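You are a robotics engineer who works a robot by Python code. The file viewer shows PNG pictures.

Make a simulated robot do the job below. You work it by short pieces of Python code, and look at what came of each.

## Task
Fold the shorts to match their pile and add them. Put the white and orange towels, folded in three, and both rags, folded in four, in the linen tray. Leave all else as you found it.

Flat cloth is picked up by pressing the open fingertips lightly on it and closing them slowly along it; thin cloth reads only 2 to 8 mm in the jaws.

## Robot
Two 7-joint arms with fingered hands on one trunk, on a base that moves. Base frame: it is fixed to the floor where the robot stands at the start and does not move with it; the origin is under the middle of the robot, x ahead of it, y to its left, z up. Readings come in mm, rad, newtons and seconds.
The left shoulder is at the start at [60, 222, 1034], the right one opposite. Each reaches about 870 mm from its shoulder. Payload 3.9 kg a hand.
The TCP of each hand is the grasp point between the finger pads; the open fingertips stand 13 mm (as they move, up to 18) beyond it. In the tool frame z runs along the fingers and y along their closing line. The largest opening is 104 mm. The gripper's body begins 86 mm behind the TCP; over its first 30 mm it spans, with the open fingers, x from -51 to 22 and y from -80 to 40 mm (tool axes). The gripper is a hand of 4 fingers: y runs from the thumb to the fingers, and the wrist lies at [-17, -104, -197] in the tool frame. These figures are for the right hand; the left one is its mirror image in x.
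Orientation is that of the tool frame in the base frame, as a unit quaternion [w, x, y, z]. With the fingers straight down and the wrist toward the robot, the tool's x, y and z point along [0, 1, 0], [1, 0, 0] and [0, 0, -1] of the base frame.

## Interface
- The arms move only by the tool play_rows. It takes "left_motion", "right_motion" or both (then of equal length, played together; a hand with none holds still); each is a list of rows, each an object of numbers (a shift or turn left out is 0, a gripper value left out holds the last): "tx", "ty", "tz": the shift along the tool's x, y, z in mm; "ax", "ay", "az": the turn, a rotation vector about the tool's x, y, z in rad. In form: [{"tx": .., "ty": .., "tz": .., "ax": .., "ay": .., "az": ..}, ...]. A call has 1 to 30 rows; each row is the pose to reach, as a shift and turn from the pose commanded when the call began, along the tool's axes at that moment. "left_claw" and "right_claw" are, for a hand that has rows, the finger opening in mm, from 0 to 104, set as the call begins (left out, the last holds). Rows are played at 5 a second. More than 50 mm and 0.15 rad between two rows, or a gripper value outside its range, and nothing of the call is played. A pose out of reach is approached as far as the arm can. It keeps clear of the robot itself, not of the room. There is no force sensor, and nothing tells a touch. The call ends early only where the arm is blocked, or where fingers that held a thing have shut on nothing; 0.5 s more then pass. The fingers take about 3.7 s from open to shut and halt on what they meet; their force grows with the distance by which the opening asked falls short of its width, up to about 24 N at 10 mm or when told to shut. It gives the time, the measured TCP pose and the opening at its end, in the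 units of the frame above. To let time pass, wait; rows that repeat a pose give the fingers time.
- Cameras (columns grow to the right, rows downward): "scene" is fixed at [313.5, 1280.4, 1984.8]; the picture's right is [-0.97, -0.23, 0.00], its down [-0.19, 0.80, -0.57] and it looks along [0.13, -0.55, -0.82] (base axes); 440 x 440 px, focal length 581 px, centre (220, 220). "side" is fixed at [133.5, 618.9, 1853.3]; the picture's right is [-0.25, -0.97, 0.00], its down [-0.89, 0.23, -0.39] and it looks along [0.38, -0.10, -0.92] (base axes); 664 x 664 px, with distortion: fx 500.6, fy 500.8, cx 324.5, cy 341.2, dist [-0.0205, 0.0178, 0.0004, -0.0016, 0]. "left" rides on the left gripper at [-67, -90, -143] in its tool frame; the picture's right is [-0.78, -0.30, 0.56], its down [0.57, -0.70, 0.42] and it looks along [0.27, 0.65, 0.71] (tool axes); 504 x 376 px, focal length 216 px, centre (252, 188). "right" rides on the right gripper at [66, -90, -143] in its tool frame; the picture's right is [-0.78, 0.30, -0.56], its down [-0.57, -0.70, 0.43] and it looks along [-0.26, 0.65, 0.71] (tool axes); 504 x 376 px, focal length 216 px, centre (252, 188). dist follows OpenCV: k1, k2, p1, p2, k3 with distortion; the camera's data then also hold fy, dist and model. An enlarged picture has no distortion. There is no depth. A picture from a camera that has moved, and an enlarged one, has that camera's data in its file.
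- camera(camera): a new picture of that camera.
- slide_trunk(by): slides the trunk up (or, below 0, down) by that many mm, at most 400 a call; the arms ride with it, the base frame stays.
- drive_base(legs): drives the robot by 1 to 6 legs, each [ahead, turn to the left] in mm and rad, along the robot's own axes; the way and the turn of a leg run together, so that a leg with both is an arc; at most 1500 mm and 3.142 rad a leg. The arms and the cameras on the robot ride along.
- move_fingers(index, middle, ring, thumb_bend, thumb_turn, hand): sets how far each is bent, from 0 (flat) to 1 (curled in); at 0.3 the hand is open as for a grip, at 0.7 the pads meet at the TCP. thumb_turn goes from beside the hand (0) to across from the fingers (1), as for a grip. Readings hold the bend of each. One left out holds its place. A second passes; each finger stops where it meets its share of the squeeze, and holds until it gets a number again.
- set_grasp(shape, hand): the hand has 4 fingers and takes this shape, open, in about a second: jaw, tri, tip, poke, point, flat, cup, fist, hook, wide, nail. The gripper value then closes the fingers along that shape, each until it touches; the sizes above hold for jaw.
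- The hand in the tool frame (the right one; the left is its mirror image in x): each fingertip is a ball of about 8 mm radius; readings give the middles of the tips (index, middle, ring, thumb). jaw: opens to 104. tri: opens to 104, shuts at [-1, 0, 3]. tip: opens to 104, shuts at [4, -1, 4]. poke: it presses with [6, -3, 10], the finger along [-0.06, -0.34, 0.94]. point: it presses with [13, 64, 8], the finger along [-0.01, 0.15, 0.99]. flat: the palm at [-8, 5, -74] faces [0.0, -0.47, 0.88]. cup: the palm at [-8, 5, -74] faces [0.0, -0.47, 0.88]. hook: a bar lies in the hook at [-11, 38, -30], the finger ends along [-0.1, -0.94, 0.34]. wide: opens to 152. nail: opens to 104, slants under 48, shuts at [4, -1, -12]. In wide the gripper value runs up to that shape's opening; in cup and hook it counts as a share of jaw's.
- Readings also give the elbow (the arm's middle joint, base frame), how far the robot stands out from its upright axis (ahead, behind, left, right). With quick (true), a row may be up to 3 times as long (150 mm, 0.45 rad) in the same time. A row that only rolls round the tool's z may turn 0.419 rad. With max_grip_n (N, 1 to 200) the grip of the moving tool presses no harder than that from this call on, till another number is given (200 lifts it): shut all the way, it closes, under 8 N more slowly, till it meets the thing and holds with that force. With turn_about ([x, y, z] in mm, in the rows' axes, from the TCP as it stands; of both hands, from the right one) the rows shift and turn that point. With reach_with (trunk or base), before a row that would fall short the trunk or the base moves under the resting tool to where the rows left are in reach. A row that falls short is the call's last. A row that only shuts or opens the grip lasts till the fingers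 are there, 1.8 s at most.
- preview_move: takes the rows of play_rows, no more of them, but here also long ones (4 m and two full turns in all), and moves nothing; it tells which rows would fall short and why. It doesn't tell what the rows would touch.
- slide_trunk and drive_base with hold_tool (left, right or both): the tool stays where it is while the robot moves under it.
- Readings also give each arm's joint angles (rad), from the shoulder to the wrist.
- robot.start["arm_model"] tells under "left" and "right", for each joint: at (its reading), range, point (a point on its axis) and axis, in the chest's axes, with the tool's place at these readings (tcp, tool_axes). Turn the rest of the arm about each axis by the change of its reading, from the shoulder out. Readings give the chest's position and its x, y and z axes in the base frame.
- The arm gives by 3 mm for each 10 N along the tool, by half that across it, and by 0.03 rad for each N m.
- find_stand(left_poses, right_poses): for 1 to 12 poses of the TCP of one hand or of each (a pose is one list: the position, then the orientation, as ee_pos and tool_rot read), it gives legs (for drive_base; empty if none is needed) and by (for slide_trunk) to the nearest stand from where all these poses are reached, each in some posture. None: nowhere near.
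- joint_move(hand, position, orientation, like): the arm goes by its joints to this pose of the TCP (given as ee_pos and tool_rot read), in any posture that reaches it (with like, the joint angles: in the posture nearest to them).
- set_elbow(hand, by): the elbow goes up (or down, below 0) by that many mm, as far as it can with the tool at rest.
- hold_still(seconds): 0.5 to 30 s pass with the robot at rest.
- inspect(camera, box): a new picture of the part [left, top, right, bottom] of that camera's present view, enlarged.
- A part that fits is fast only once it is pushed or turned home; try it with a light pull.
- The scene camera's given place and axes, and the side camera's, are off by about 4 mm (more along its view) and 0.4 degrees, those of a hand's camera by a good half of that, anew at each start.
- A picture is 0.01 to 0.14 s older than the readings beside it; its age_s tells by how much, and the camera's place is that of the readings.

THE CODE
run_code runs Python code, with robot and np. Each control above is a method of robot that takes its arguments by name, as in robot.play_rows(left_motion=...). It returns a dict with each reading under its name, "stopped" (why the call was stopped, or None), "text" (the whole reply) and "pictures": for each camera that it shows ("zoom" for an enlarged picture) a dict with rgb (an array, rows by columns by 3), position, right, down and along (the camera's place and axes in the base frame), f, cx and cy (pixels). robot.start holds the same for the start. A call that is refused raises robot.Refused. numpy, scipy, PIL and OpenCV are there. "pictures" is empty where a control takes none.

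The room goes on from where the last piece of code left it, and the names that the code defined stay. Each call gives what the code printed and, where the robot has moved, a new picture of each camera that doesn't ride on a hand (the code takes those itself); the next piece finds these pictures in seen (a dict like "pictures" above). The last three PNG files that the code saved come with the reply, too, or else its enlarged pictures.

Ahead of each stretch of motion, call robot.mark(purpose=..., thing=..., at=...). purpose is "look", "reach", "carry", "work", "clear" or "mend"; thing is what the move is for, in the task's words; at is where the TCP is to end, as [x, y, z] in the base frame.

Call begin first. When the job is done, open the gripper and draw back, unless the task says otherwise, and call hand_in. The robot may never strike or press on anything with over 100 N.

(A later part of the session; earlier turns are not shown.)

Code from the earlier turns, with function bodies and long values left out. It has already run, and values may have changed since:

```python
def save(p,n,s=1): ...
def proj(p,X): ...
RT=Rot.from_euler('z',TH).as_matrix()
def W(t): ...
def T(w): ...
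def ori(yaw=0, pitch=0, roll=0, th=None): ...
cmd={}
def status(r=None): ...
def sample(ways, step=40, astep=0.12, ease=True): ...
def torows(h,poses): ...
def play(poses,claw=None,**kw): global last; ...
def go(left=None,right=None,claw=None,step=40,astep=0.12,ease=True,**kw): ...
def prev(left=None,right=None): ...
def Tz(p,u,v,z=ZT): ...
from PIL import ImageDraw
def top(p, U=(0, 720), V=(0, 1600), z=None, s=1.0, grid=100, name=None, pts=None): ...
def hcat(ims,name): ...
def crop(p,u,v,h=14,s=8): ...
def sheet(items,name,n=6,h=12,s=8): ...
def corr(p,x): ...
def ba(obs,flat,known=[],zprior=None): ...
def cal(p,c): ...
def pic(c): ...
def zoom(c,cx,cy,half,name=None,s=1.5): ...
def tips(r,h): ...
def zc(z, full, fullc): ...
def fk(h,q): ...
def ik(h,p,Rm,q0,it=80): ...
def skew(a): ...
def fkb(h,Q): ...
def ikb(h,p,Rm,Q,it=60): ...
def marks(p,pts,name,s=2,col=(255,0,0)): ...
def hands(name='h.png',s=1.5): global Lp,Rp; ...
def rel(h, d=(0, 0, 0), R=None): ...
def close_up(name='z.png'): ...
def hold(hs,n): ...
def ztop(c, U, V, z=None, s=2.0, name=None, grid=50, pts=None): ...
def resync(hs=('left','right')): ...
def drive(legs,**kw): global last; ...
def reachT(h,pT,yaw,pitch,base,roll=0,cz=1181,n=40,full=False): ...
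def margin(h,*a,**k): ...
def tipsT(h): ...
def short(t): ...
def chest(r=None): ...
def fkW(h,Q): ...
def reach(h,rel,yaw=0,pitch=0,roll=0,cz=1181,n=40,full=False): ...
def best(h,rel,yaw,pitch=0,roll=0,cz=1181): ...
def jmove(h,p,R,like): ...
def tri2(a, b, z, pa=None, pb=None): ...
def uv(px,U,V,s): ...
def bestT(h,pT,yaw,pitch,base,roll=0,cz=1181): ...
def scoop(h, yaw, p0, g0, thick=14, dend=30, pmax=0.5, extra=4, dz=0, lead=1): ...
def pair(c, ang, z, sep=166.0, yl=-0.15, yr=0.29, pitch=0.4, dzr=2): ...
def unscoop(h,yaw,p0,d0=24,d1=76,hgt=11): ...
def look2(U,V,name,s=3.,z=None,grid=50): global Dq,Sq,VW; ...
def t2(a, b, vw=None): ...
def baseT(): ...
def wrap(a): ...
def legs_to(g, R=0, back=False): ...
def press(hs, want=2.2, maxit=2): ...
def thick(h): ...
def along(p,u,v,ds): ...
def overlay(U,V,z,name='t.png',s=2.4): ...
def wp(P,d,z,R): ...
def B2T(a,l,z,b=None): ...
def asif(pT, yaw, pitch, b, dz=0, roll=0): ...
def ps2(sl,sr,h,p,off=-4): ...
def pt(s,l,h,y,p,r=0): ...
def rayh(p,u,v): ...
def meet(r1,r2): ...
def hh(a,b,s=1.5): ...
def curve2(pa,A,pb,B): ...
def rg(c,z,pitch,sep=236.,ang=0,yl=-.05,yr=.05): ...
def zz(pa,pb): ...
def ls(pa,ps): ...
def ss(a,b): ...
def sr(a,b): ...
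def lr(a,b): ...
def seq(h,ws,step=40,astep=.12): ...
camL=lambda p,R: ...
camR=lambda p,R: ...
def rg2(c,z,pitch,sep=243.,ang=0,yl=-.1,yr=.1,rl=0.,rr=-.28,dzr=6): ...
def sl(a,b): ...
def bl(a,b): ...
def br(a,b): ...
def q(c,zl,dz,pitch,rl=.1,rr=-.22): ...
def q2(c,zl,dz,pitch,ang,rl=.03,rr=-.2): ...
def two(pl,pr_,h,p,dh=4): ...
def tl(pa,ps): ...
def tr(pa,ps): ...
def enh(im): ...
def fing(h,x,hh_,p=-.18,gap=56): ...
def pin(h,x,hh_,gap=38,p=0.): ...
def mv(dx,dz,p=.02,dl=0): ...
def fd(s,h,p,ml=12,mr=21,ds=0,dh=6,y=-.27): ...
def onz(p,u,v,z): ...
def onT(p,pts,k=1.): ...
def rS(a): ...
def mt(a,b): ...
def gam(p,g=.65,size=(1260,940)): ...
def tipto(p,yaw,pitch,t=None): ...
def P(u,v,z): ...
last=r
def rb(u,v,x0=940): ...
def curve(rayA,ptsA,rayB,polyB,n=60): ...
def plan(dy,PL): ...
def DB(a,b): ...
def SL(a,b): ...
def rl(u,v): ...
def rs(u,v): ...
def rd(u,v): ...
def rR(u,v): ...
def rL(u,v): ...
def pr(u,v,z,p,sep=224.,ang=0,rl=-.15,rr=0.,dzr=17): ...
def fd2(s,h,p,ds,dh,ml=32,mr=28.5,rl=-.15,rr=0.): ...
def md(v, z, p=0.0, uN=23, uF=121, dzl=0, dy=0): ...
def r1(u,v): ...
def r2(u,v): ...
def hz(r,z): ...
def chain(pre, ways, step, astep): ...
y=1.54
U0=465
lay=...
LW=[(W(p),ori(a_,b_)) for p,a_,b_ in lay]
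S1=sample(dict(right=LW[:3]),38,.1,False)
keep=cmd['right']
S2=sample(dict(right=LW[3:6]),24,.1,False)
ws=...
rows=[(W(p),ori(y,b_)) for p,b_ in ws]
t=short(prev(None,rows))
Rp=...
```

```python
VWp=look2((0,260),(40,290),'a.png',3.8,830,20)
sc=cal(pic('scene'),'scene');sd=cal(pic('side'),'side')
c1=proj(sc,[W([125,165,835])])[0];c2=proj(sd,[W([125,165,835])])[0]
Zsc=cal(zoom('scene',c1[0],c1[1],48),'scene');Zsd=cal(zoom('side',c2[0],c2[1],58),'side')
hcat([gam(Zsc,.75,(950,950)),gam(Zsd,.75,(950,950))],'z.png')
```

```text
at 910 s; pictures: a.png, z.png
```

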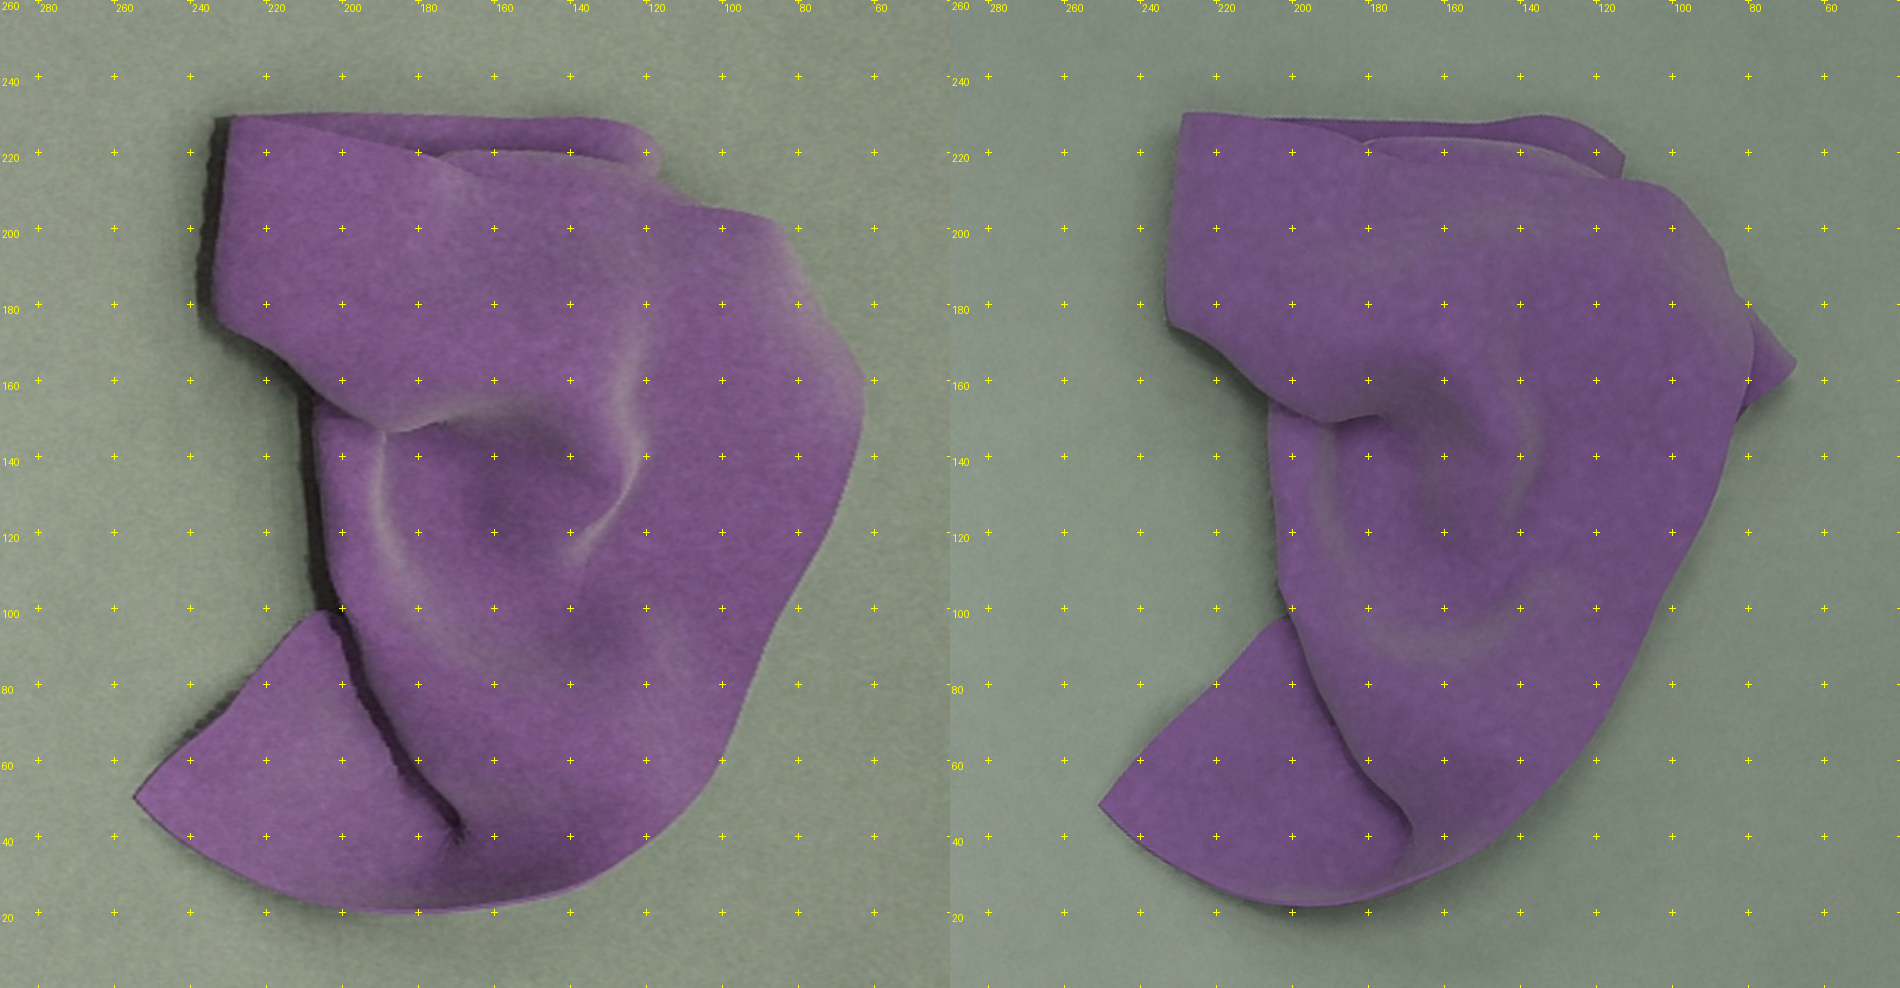

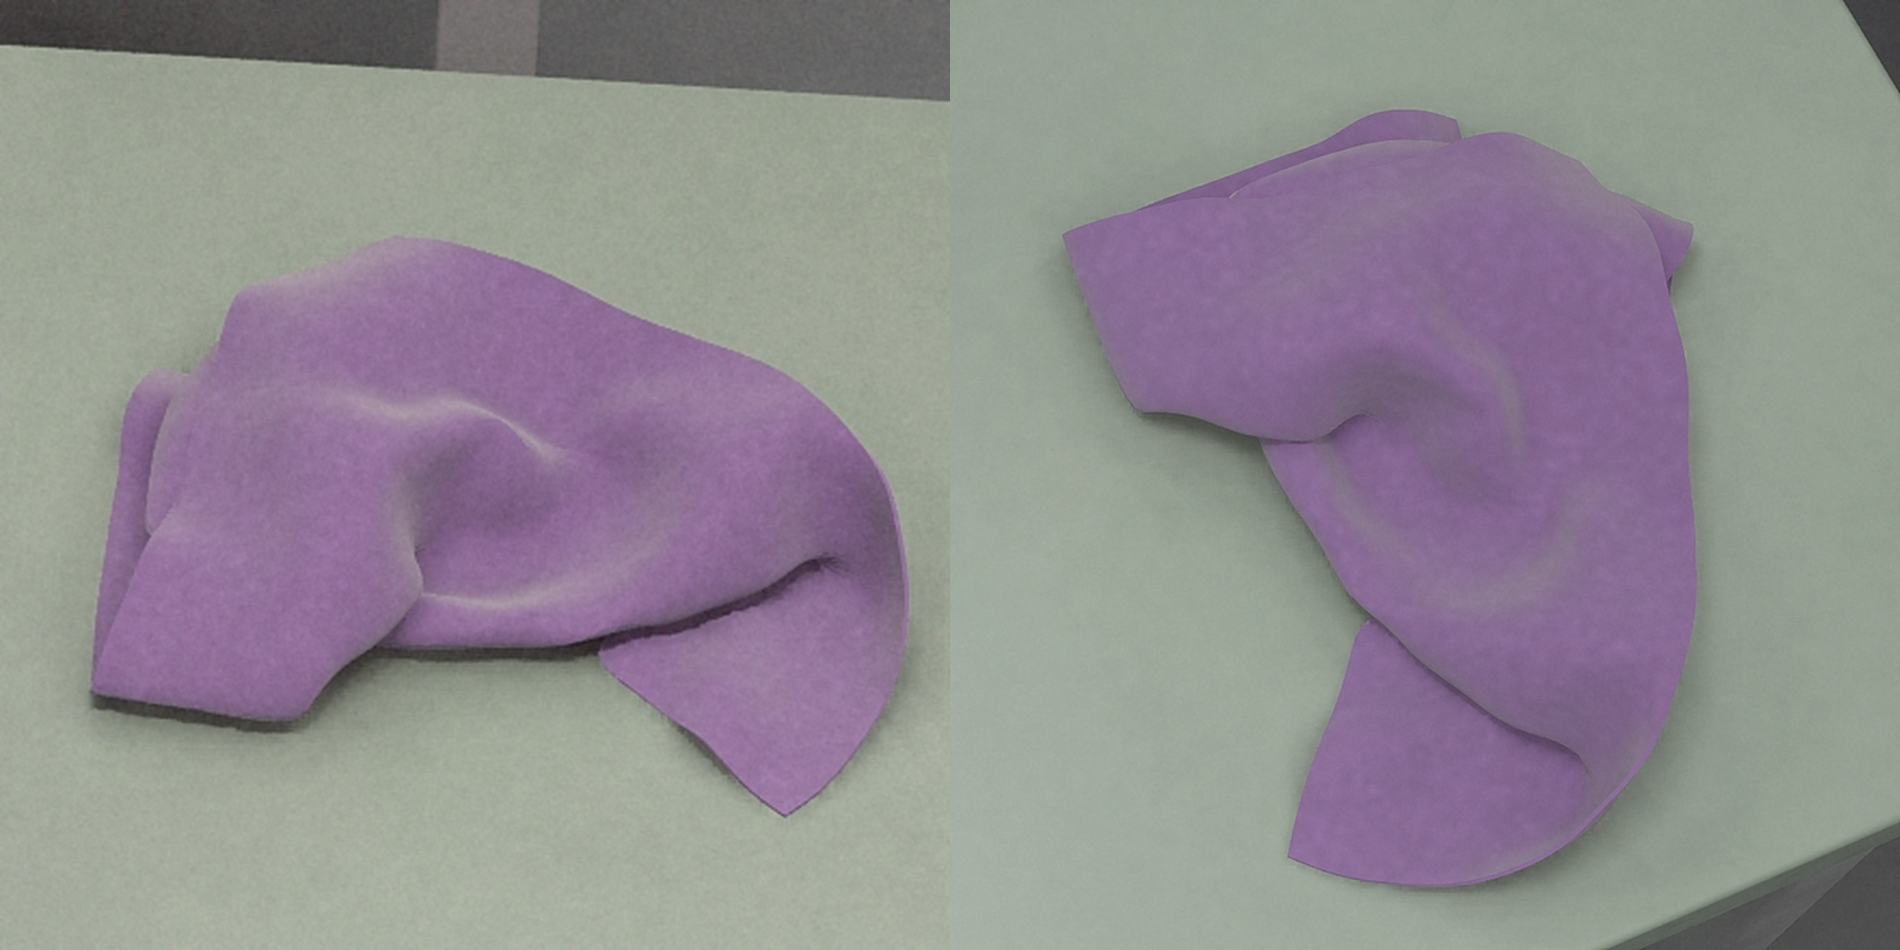

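```python
def rs(u,v): return rayh(Zsc,u*440/950,v*440/950)
def rd(u,v): return rayh(Zsd,(u-950)*664/950,v*664/950)
print('A',mt(rs(787,815),rd(1289,856)),'fold tip',mt(rs(92,692),rd(1063,236)),mt(rs(300,720),rd(1138,409)),'inner',mt(rs(600,652),rd(1365,623)))
poly=[(1289,856),(1360,878),(1440,885),(1520,872),(1590,828),(1640,772),(1680,690),(1696,590),(1690,480),(1688,380),(1675,310),(1660,240),(1635,203),(1605,188),(1580,160),(1510,132),(1462,139)]
curve(rs,[(850,760),(895,690),(908,610),(900,520),(880,465),(830,408),(770,368),(700,343),(620,310),(540,270),(460,244),(400,237),(350,258),(290,280),(242,293),(225,330)],rd,poly)
print('other edge');curve(rs,[(760,795),(720,752),(690,722),(650,695),(610,668)],rd,[(1289,856),(1305,790),(1328,730),(1345,680),(1358,635),(1368,620)])
c=proj(sd,[W([165,85,845])])[0];Za=cal(zoom('side',c[0],c[1],25),'side');c=proj(sc,[W([165,85,855])])[0];Zb=cal(zoom('scene',c[0],c[1],22),'scene')
hcat([gam(Zb,.7,(950,950)),gam(Za,.7,(950,950))],'z.png')
```

```text
A (array([ 49., 249., 823.]), np.float64(0.4)) fold tip (array([229., 229., 830.]), np.float64(0.4)) (array([176., 232., 828.]), np.float64(1.0)) inner (array([ 98., 202., 826.]), np.float64(1.0))
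(850, 760) [ 31. 209. 798.] 0.6
(895, 690) [ 24. 223. 844.] 0.0
(908, 610) [ 21. 193. 841.] 0.3
(900, 520) [ 24. 174. 853.] 0.3
(880, 465) [ 30. 163. 862.] 0.4
(830, 408) [ 44. 147. 865.] 0.0
(770, 368) [ 59. 135. 865.] 0.4
(700, 343) [ 78. 124. 861.] 0.4
(620, 310) [ 99. 113. 860.] 0.2
(540, 270) [121. 103. 863.] 0.7
(460, 244) [143.  96. 864.] 0.1
(400, 237) [158.  90. 859.] 0.3
(350, 258) [172.  84. 843.] 0.1
(290, 280) [188.  89. 838.] 0.0
(242, 293) [200. 105. 849.] 0.1
(225, 330) [206.  80. 807.] 0.1
other edge
(760, 795) [ 56. 243. 823.] 0.0
(720, 752) [ 67. 234. 828.] 0.1
(690, 722) [ 75. 225. 829.] 0.1
(650, 695) [ 85. 215. 826.] 0.1
(610, 668) [ 96. 205. 824.] 0.2
at 910 s; pictures: z.png
```

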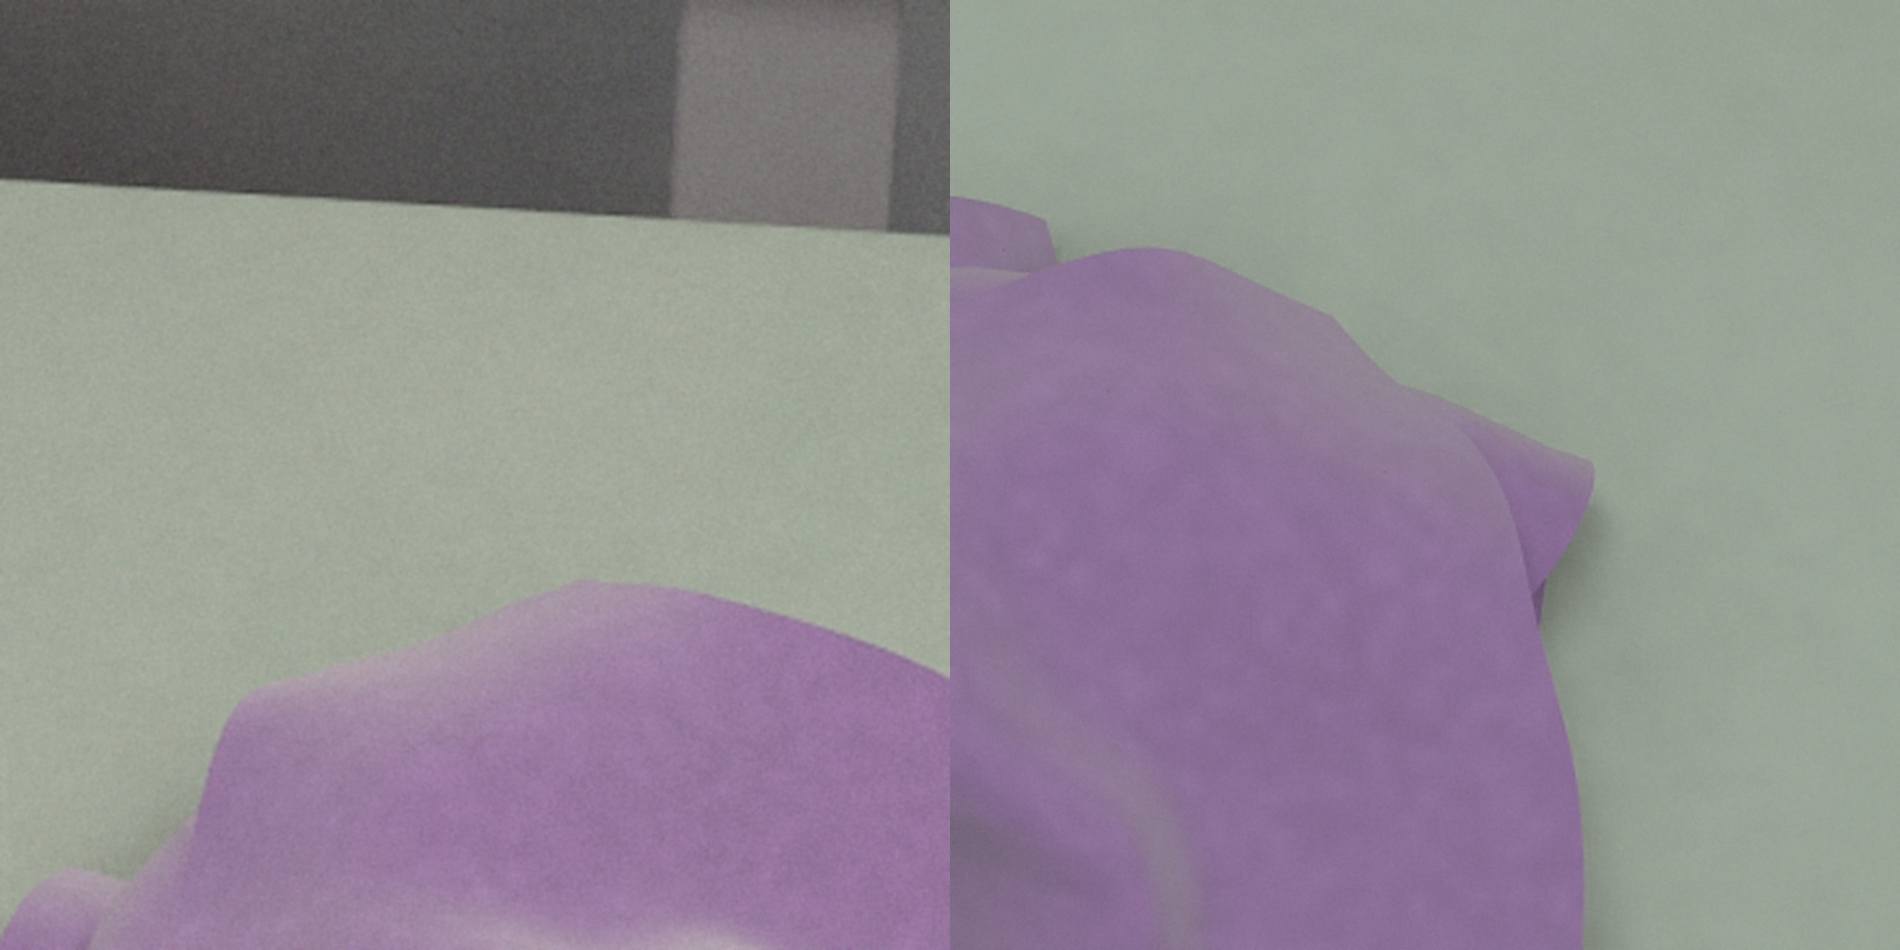

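```python
b=baseT();tgt=np.array([-430.,380.])
# reverse straight d, then a reverse arc to heading 0
h=b[2];M=np.array([[-np.cos(h),-np.sin(h)],[-np.sin(h),-(1-np.cos(h))]]);d,rad=np.linalg.solve(M,tgt-b[:2]);print(d,rad,rad*h)
Rw=[(W([330,1400,1020]),ori(1.75,-.08)),(W(B2T(500,-350,1000)),ori(b[2]+.6,0))]
t=short(prev(None,Rw));print(t,B2T(500,-350,1000))
if t.startswith('every'):
    robot.mark(purpose='reach',thing='purple rag',at=[float(x) for x in W([70,30,1000])])
    go(right=Rw,step=42,claw=dict(right=30));status();Rp=pic('right');save(Rp,'h0.png',2)
    r=drive([[-round(d),0],[-round(rad*h),-round(h,3)]]);resync();status();hands('h.png',1.9)
```

```text
307.247809993816 248.74251212795517 385.7996363104584
every row is in reach [ 184.60469168 1423.98002101 1000.        ]
left T [-394.1 1415.   999.2] err [ 0.4  0.3 -0.9] rot err 0.000 gap 23.7 elb [-677. 1067. 1214.] q [ 0.39  1.68 -0.46  2.51  1.01 -1.04  1.05]
right T [ 184.3 1424.3  999.7] err [-0.3  0.2 -0.3] rot err 0.004 gap 30.6 elb [ 298. 1036. 1031.] q [ 0.06  0.99  0.25  2.16  1.3  -1.48 -0.13]
base [-175.  931.] 1.551 chest z 1181.1 t 911.9 stopped None
left T [ 58.4 606.7 998.7] err [ 0.5  0.1 -0.7] rot err 0.000 gap 23.7 elb [-293.  886. 1214.] q [ 0.39  1.68 -0.46  2.51  1.01 -1.04  1.05]
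right T [ 72.9  27.6 998.9] err [ 0.5  0.1 -0.7] rot err 0.000 gap 30.6 elb [-314.  -90. 1032.] q [ 0.06  0.99  0.25  2.16  1.3  -1.48 -0.13]
base [-423.  381.] -0.004 chest z 1180.9 t 918.3 stopped None
at 918 s; pictures: scene, side, h0.png, h.png
```

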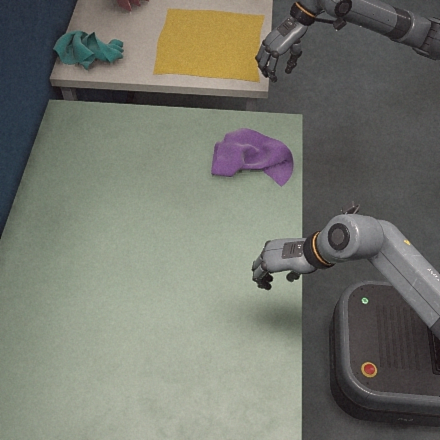

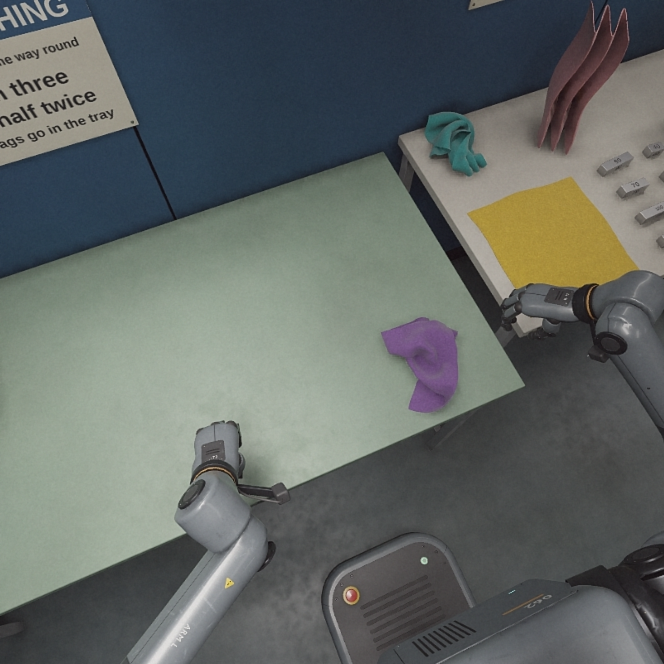

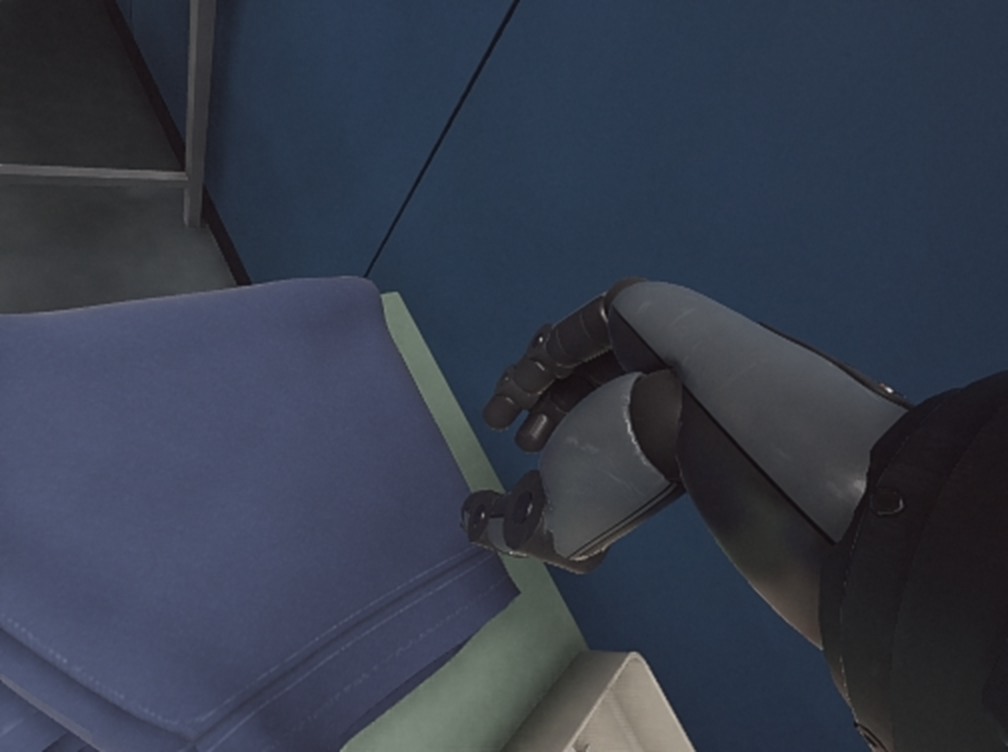

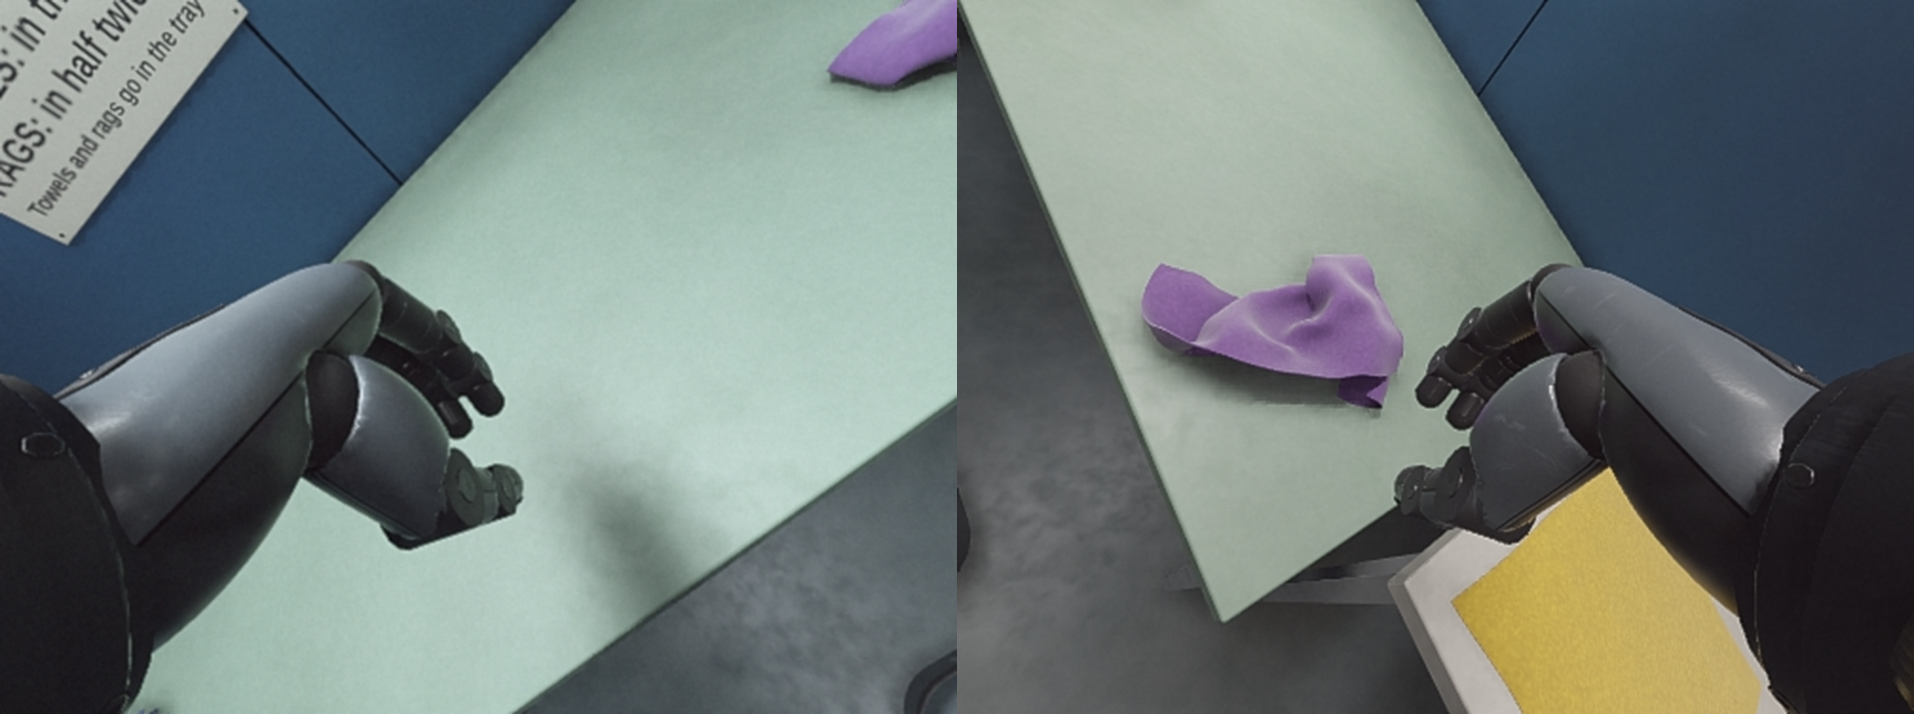

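```python
ZR=zoom('right',166,178,58);gam(ZR,.7,(1764,1316)).save('z.png')
print(T(ZR['position']),ZR['rgb'].shape)
```

```text
[ -38.80865865   32.83851418 1143.4       ] (376, 504, 3)
at 918 s; pictures: z.png
```

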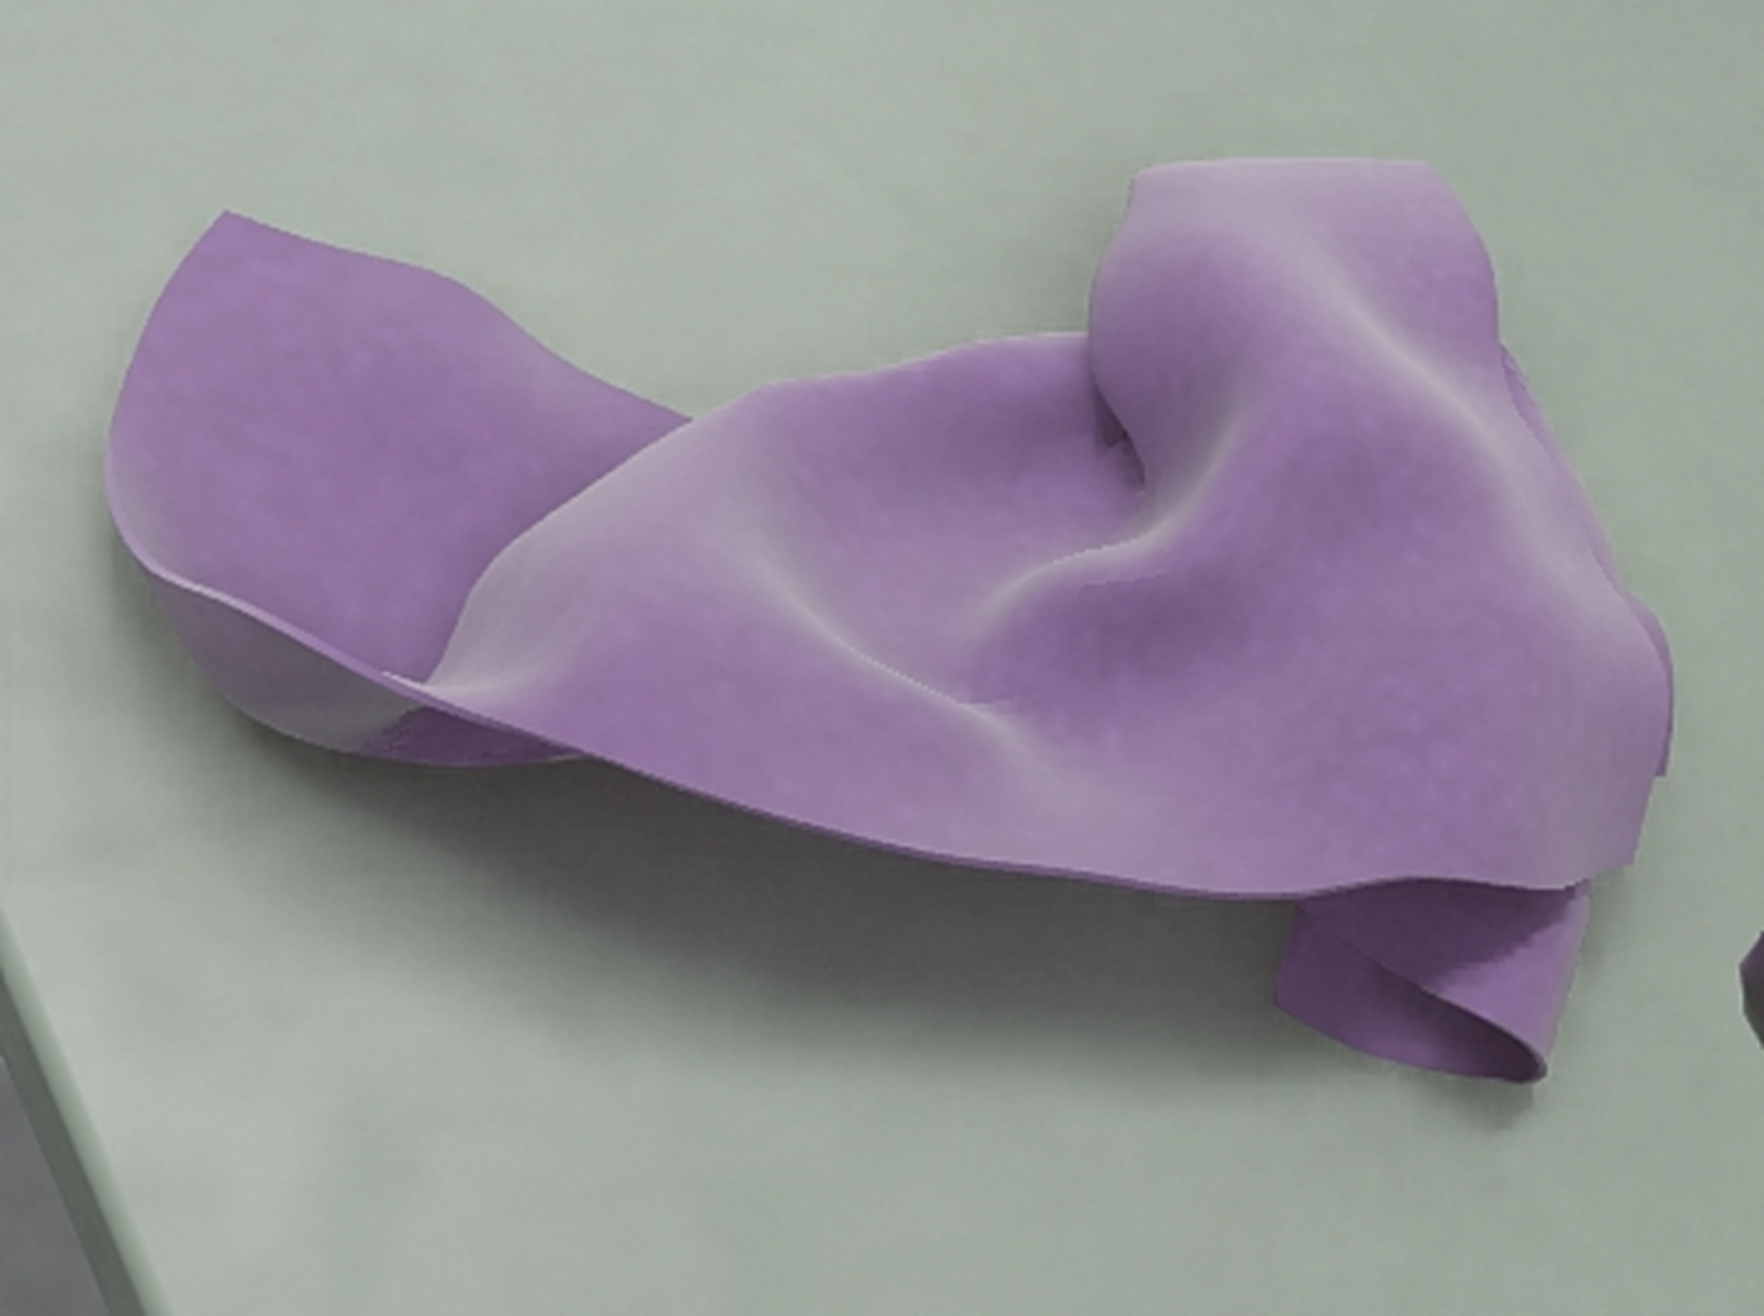

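```python
def rR(u,v): return rayh(ZR,u/3.5,v/3.5)
print('A',mt(rR(225,212),rd(1289,856)),mt(rR(225,212),rs(787,815)))
E=[(195,250),(165,295),(135,355),(112,420),(108,480),(122,535),(150,572),(230,603),(400,688),(600,760),(900,850),(1100,877),(1250,893),(1340,888),(1420,880),(1500,884),(1565,888),(1632,860),(1650,790),(1667,710),(1655,650)]
curve(rR,E,rd,poly)
print('scene');curve(rR,E,rs,[(787,815),(820,790),(850,760),(875,725),(895,690),(908,610),(900,520),(880,465),(830,408),(770,368),(700,343),(620,310),(540,270),(460,244),(400,237),(350,258),(290,280),(242,293),(225,330)])
print('under tip',mt(rR(1545,1072),rd(1692,228)))
```

```text
A (array([ 54., 247., 821.]), np.float64(7.5)) (array([ 53., 247., 822.]), np.float64(8.1))
(195, 250) [ 25. 178. 919.] 0.4
(165, 295) [ 50. 243. 810.] 0.0
(135, 355) [ 21. 180. 899.] 0.3
(112, 420) [ 21. 182. 885.] 0.0
(108, 480) [ 37. 221. 802.] 0.2
(122, 535) [ 37. 217. 794.] 0.1
(150, 572) [ 41. 217. 782.] 0.1
(230, 603) [ 54. 223. 757.] 0.1
(400, 688) [ 39. 153. 871.] 0.3
(600, 760) [ 54. 140. 869.] 0.3
(900, 850) [ 83. 122. 864.] 0.1
(1100, 877) [105. 111. 864.] 0.5
(1250, 893) [123. 102. 863.] 0.0
(1340, 888) [135.  99. 865.] 0.3
(1420, 880) [146.  96. 866.] 0.3
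(1500, 884) [159.  92. 863.] 0.5
(1565, 888) [182.  91. 846.] 0.2
(1632, 860) [212.  96. 824.] 1.7
(1650, 790) [207. 103. 842.] 3.8
(1667, 710) [201. 110. 860.] 5.5
(1655, 650) [196. 116. 872.] 3.0
scene
(195, 250) [ 32. 195. 893.] 0.4
(165, 295) [ 30. 195. 886.] 0.4
(135, 355) [ 43. 234. 811.] 0.1
(112, 420) [ 25. 193. 866.] 0.2
(108, 480) [ 24. 190. 859.] 0.2
(122, 535) [ 24. 184. 856.] 0.2
(150, 572) [ 24. 179. 857.] 0.0
(230, 603) [ 29. 170. 863.] 0.0
(400, 688) [ 40. 155. 867.] 0.1
(600, 760) [ 55. 141. 868.] 0.5
(900, 850) [ 84. 122. 862.] 0.7
(1100, 877) [106. 111. 862.] 0.5
(1250, 893) [123. 103. 863.] 0.7
(1340, 888) [136.  99. 864.] 0.5
(1420, 880) [147.  96. 864.] 0.4
(1500, 884) [162.  93. 859.] 0.2
(1565, 888) [183.  92. 844.] 0.1
(1632, 860) [201.  94. 837.] 1.7
(1650, 790) [202. 102. 847.] 4.4
(1667, 710) [202. 111. 858.] 6.8
(1655, 650) [201. 118. 865.] 4.8
under tip (array([164.,  69., 839.]), np.float64(6.5))
at 918 s; pictures: none, as the robot has not moved
```

```python
print('A by right cam',hz(rR(225,212),823),'under tip',hz(rR(1545,1072),838),hz(rd(1692,228),838))
Rp=pic('right');sd=cal(pic('side'),'side');sc=cal(pic('scene'),'scene')
def mark_tips(Z,h,size):
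    im=gam(Z,.8,(size,size));d=ImageDraw.Draw(im);k=size/Z['rgb'].shape[1]
    for q in proj(Z,tips(last,h)):
        x,y_=q*k;r_=8*Z['f']/np.linalg.norm(np.array(Z['position'])-np.array(last[h+'_ee_pos']))*k
        d.ellipse([x-r_,y_-r_,x+r_,y_+r_],outline=(0,255,255))
    return im
ims=[]
for c,p,hf in(('side',sd,28),('scene',sc,22)):
    for h in('left','right'):
        q=proj(p,[last[h+'_ee_pos']])[0];ims.append(mark_tips(cal(zoom(c,q[0],q[1],hf),c),h,480))
hcat(ims,'z.png')
Zc=zoom('right',140,325,25);Zt=cal(zoom('side',524,385,15),'side');hcat([gam(Zc,.8,(504,376)),gam(Zt,.8,(376,376))],'z2.png')
```

```text
A by right cam [ 57. 246. 823.] under tip [168.  68. 838.] [162.  71. 838.]
at 918 s; pictures: z.png, z2.png
```

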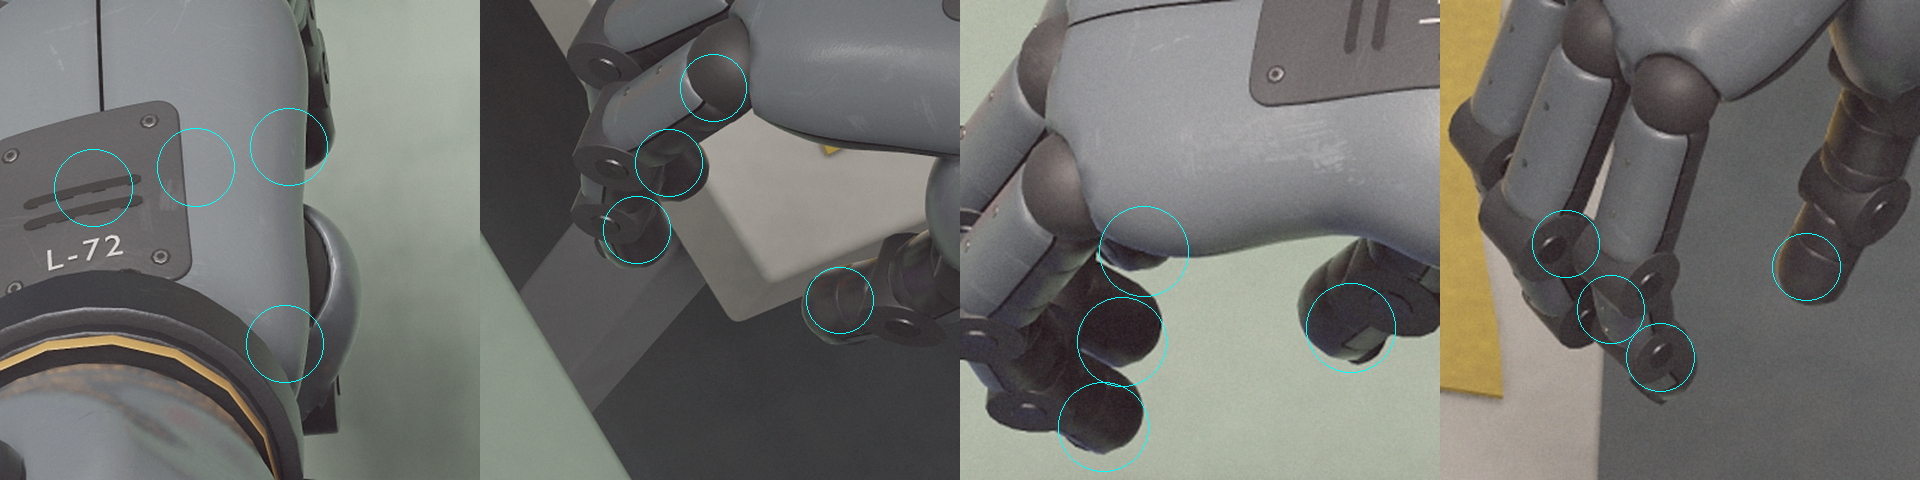

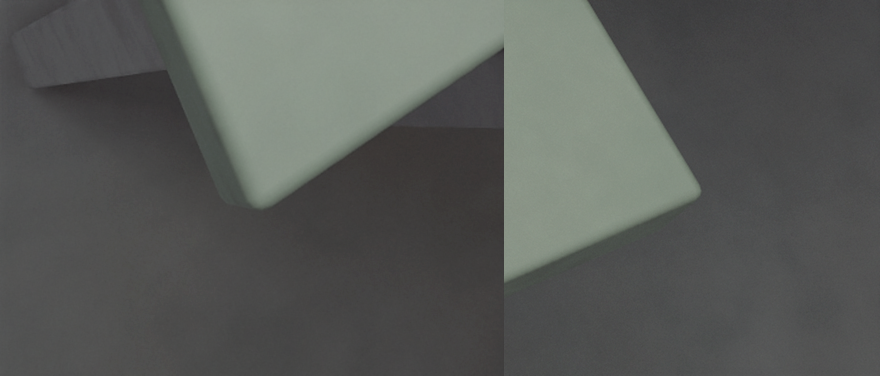

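```python
def rR2(u,v):
    o,d=rR(u,v);p=o+d*(828-o[2])/d[2]+RT@np.array([-7.2,3,0]);d=p-o;return o,d/np.linalg.norm(d)
curve(rR2,E,rd,poly,200)
print('scene');curve(rR2,E,rs,[(787,815),(820,790),(850,760),(875,725),(895,690),(908,610),(900,520),(880,465),(830,408),(770,368),(700,343),(620,310),(540,270),(460,244),(400,237),(350,258),(290,280),(242,293),(225,330)],200)
print('B',mt(rR2(1632,860),rd(1580,160)),hz(rR2(1632,860),835),hz(rR2(1632,860),845),hz(rR2(1565,888),850))
print('wall foot',[hz(rR2(*q),826) for q in((150,600),(230,705),(350,752),(470,765))])
```

```text
(195, 250) [ 44. 243. 824.] 0.0
(165, 295) [ 39. 237. 824.] 0.1
(135, 355) [ 18. 188. 890.] 0.0
(112, 420) [ 26. 218. 828.] 0.0
(108, 480) [ 19. 196. 852.] 0.0
(122, 535) [ 22. 202. 829.] 0.0
(150, 572) [ 21. 190. 842.] 0.0
(230, 603) [ 41. 215. 780.] 0.0
(400, 688) [ 34. 159. 864.] 0.1
(600, 760) [ 49. 144. 867.] 0.2
(900, 850) [ 77. 125. 863.] 0.1
(1100, 877) [ 99. 114. 863.] 0.1
(1250, 893) [117. 105. 864.] 0.2
(1340, 888) [128. 101. 865.] 0.1
(1420, 880) [139.  98. 867.] 0.0
(1500, 884) [151.  94. 866.] 0.0
(1565, 888) [165.  91. 860.] 0.1
(1632, 860) [186.  94. 849.] 0.1
(1650, 790) [190. 101. 857.] 0.0
(1667, 710) [196. 111. 862.] 0.0
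(1655, 650) [179. 113. 886.] 0.0
scene
(195, 250) [ 28. 202. 887.] 0.0
(165, 295) [ 26. 203. 877.] 0.0
(135, 355) [ 24. 204. 864.] 0.0
(112, 420) [ 22. 205. 850.] 0.0
(108, 480) [ 24. 212. 825.] 0.0
(122, 535) [ 21. 199. 835.] 0.0
(150, 572) [ 28. 209. 805.] 0.0
(230, 603) [ 39. 212. 786.] 0.0
(400, 688) [ 34. 159. 863.] 0.2
(600, 760) [ 49. 144. 866.] 0.2
(900, 850) [ 78. 125. 862.] 0.2
(1100, 877) [100. 114. 862.] 0.2
(1250, 893) [117. 105. 863.] 0.2
(1340, 888) [129. 101. 864.] 0.1
(1420, 880) [140.  99. 865.] 0.2
(1500, 884) [153.  95. 863.] 0.0
(1565, 888) [169.  93. 854.] 0.1
(1632, 860) [191.  95. 843.] 0.0
(1650, 790) [202. 105. 841.] 0.0
(1667, 710) [199. 112. 857.] 0.6
(1655, 650) [196. 119. 866.] 0.1
B (array([188.,  94., 847.]), np.float64(1.2)) [197.  97. 835.] [189.  95. 845.] [172.  93. 850.]
wall foot [array([ 23., 194., 826.]), array([ 26., 179., 826.]), array([ 36., 169., 826.]), array([ 48., 164., 826.])]
at 918 s; pictures: none, as the robot has not moved
```

```python
p1=zoom('scene',268,90,12);p2=zoom('side',410,140,14);p3=zoom('scene',52,80,12)
print('white table: yellow corner',mt(rayh(sc,154,74),rayh(sd,468.5,212)),'far corner',mt(rayh(sc,51,78),rayh(sd,398.5,137)))
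yb=1.38;pb=.88
Rb=ori(yb,pb)
pre=[(W([105,30,935]),ori(1.05,.5)),(W([132,55,885]),Rb),(W([137,80,872]),Rb)]
ins=[(W([142,112,871]),Rb),(W([160,109,876]),Rb)]
lift=[(W([150,130,950]),ori(1.3,.6,-.2)),(W([125,220,1090]),ori(1.05,.25,-.55)),(W([112,330,1215]),ori(.8,.05,-.9))]
print(short(prev(None,pre+ins+lift)))
for p,R in pre+ins:
    print(T(p).round(0),'wrist',T(p+R.apply([-17,-104,-197])).round(0),'cam',T(camR(p,R)).round(0),'thumb',T(p+R.apply([0,-22,3])).round(0),'body',T(p+R.apply([0,-80,-86])).round(0),T(p+R.apply([0,-69,-50])).round(0))
```

```text
white table: yellow corner (array([ 421., -102.,  853.]), np.float64(19.1)) far corner (array([703., -50., 860.]), np.float64(10.7))
every row is in reach
[105.  30. 935.] wrist [  27. -140. 1058.] cam [ -26.  -65. 1017.] thumb [ 96.  15. 922.] body [ 50. -67. 972.] [ 63. -43. 946.]
[132.  55. 885.] wrist [ 107. -162.  930.] cam [ 35. -97. 907.] thumb [130.  44. 866.] body [110. -60. 878.] [116. -26. 864.]
[137.  80. 872.] wrist [ 112. -137.  917.] cam [ 40. -72. 894.] thumb [135.  69. 853.] body [115. -35. 865.] [121.  -1. 851.]
[142. 112. 871.] wrist [ 117. -105.  916.] cam [ 45. -40. 893.] thumb [140. 101. 852.] body [120.  -3. 864.] [126.  31. 850.]
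[160. 109. 876.] wrist [ 135. -108.  921.] cam [ 63. -43. 898.] thumb [158.  98. 857.] body [138.  -6. 869.] [144.  28. 855.]
at 918 s; pictures: scene, side, 1749_zoom.png, 1750_zoom.png, 1751_zoom.png
```

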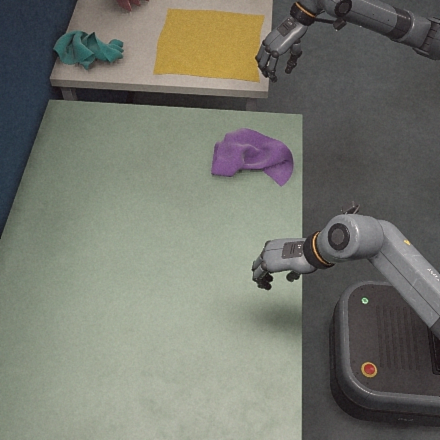

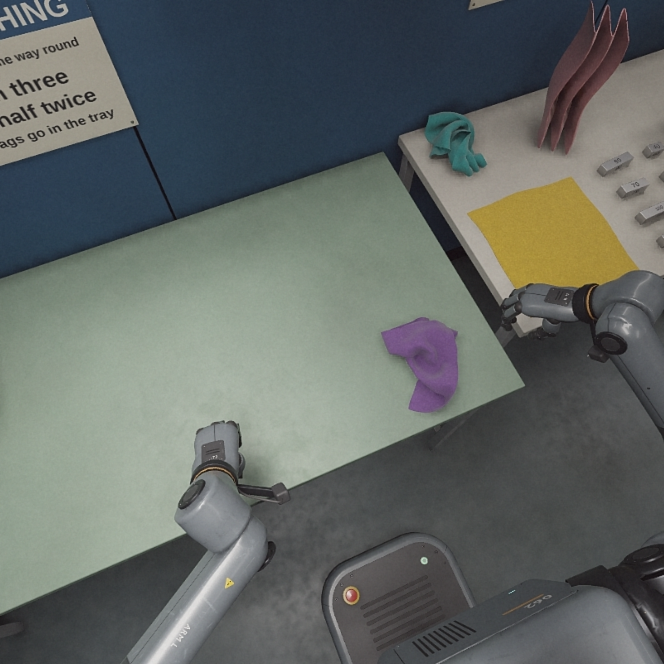

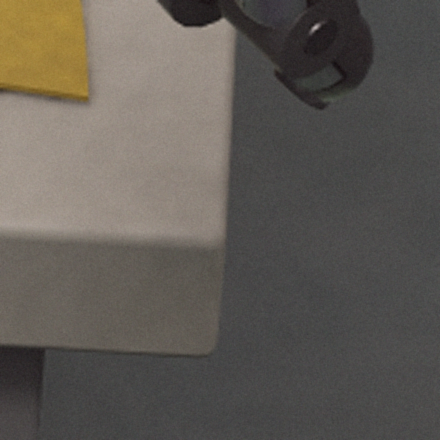

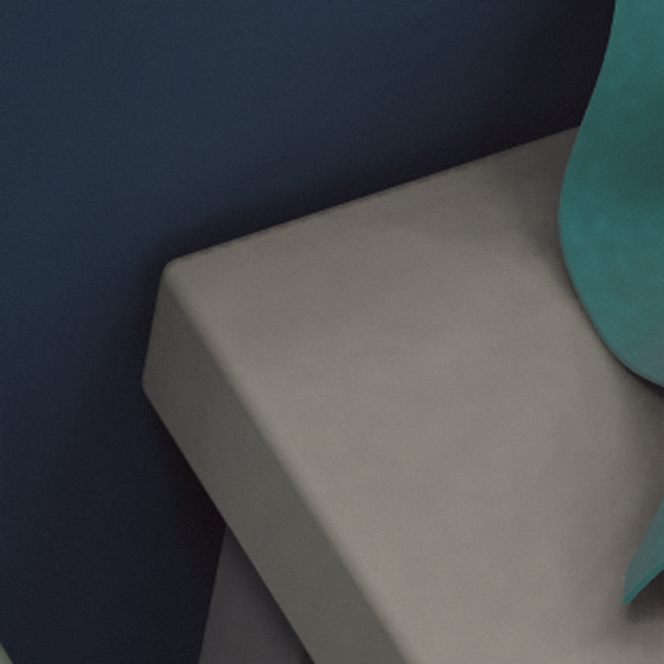

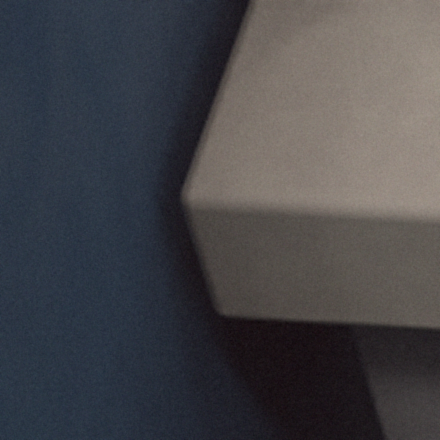

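```python
q1,q2,q3=cal(p1,'scene'),cal(p2,'side'),cal(p3,'scene')
print('far corner',mt(rayh(q3,186,196),rayh(q2,168,266)),'its underside',mt(rayh(q3,220,316),rayh(q2,143,382)))
q4=cal(zoom('side',521,330,14),'side');Zw=zoom('right',245,300,30)
hcat([gam(q4,.7,(664,664)),gam(Zw,.8,(890,664))],'z.png')
for z in(800,822,840,860):print(z,hz(rayh(q1,222,240),z),hz(rayh(q1,89,98),z))
```

```text
far corner (array([710., -52., 863.]), np.float64(0.4)) its underside (array([711., -51., 836.]), np.float64(1.2))
800 [  94. -117.  800.] [ 119. -153.  800.]
822 [ 94. -93. 822.] [ 120. -128.  822.]
840 [ 95. -74. 840.] [ 120. -108.  840.]
860 [ 96. -53. 860.] [120. -86. 860.]
at 918 s; pictures: z.png
```

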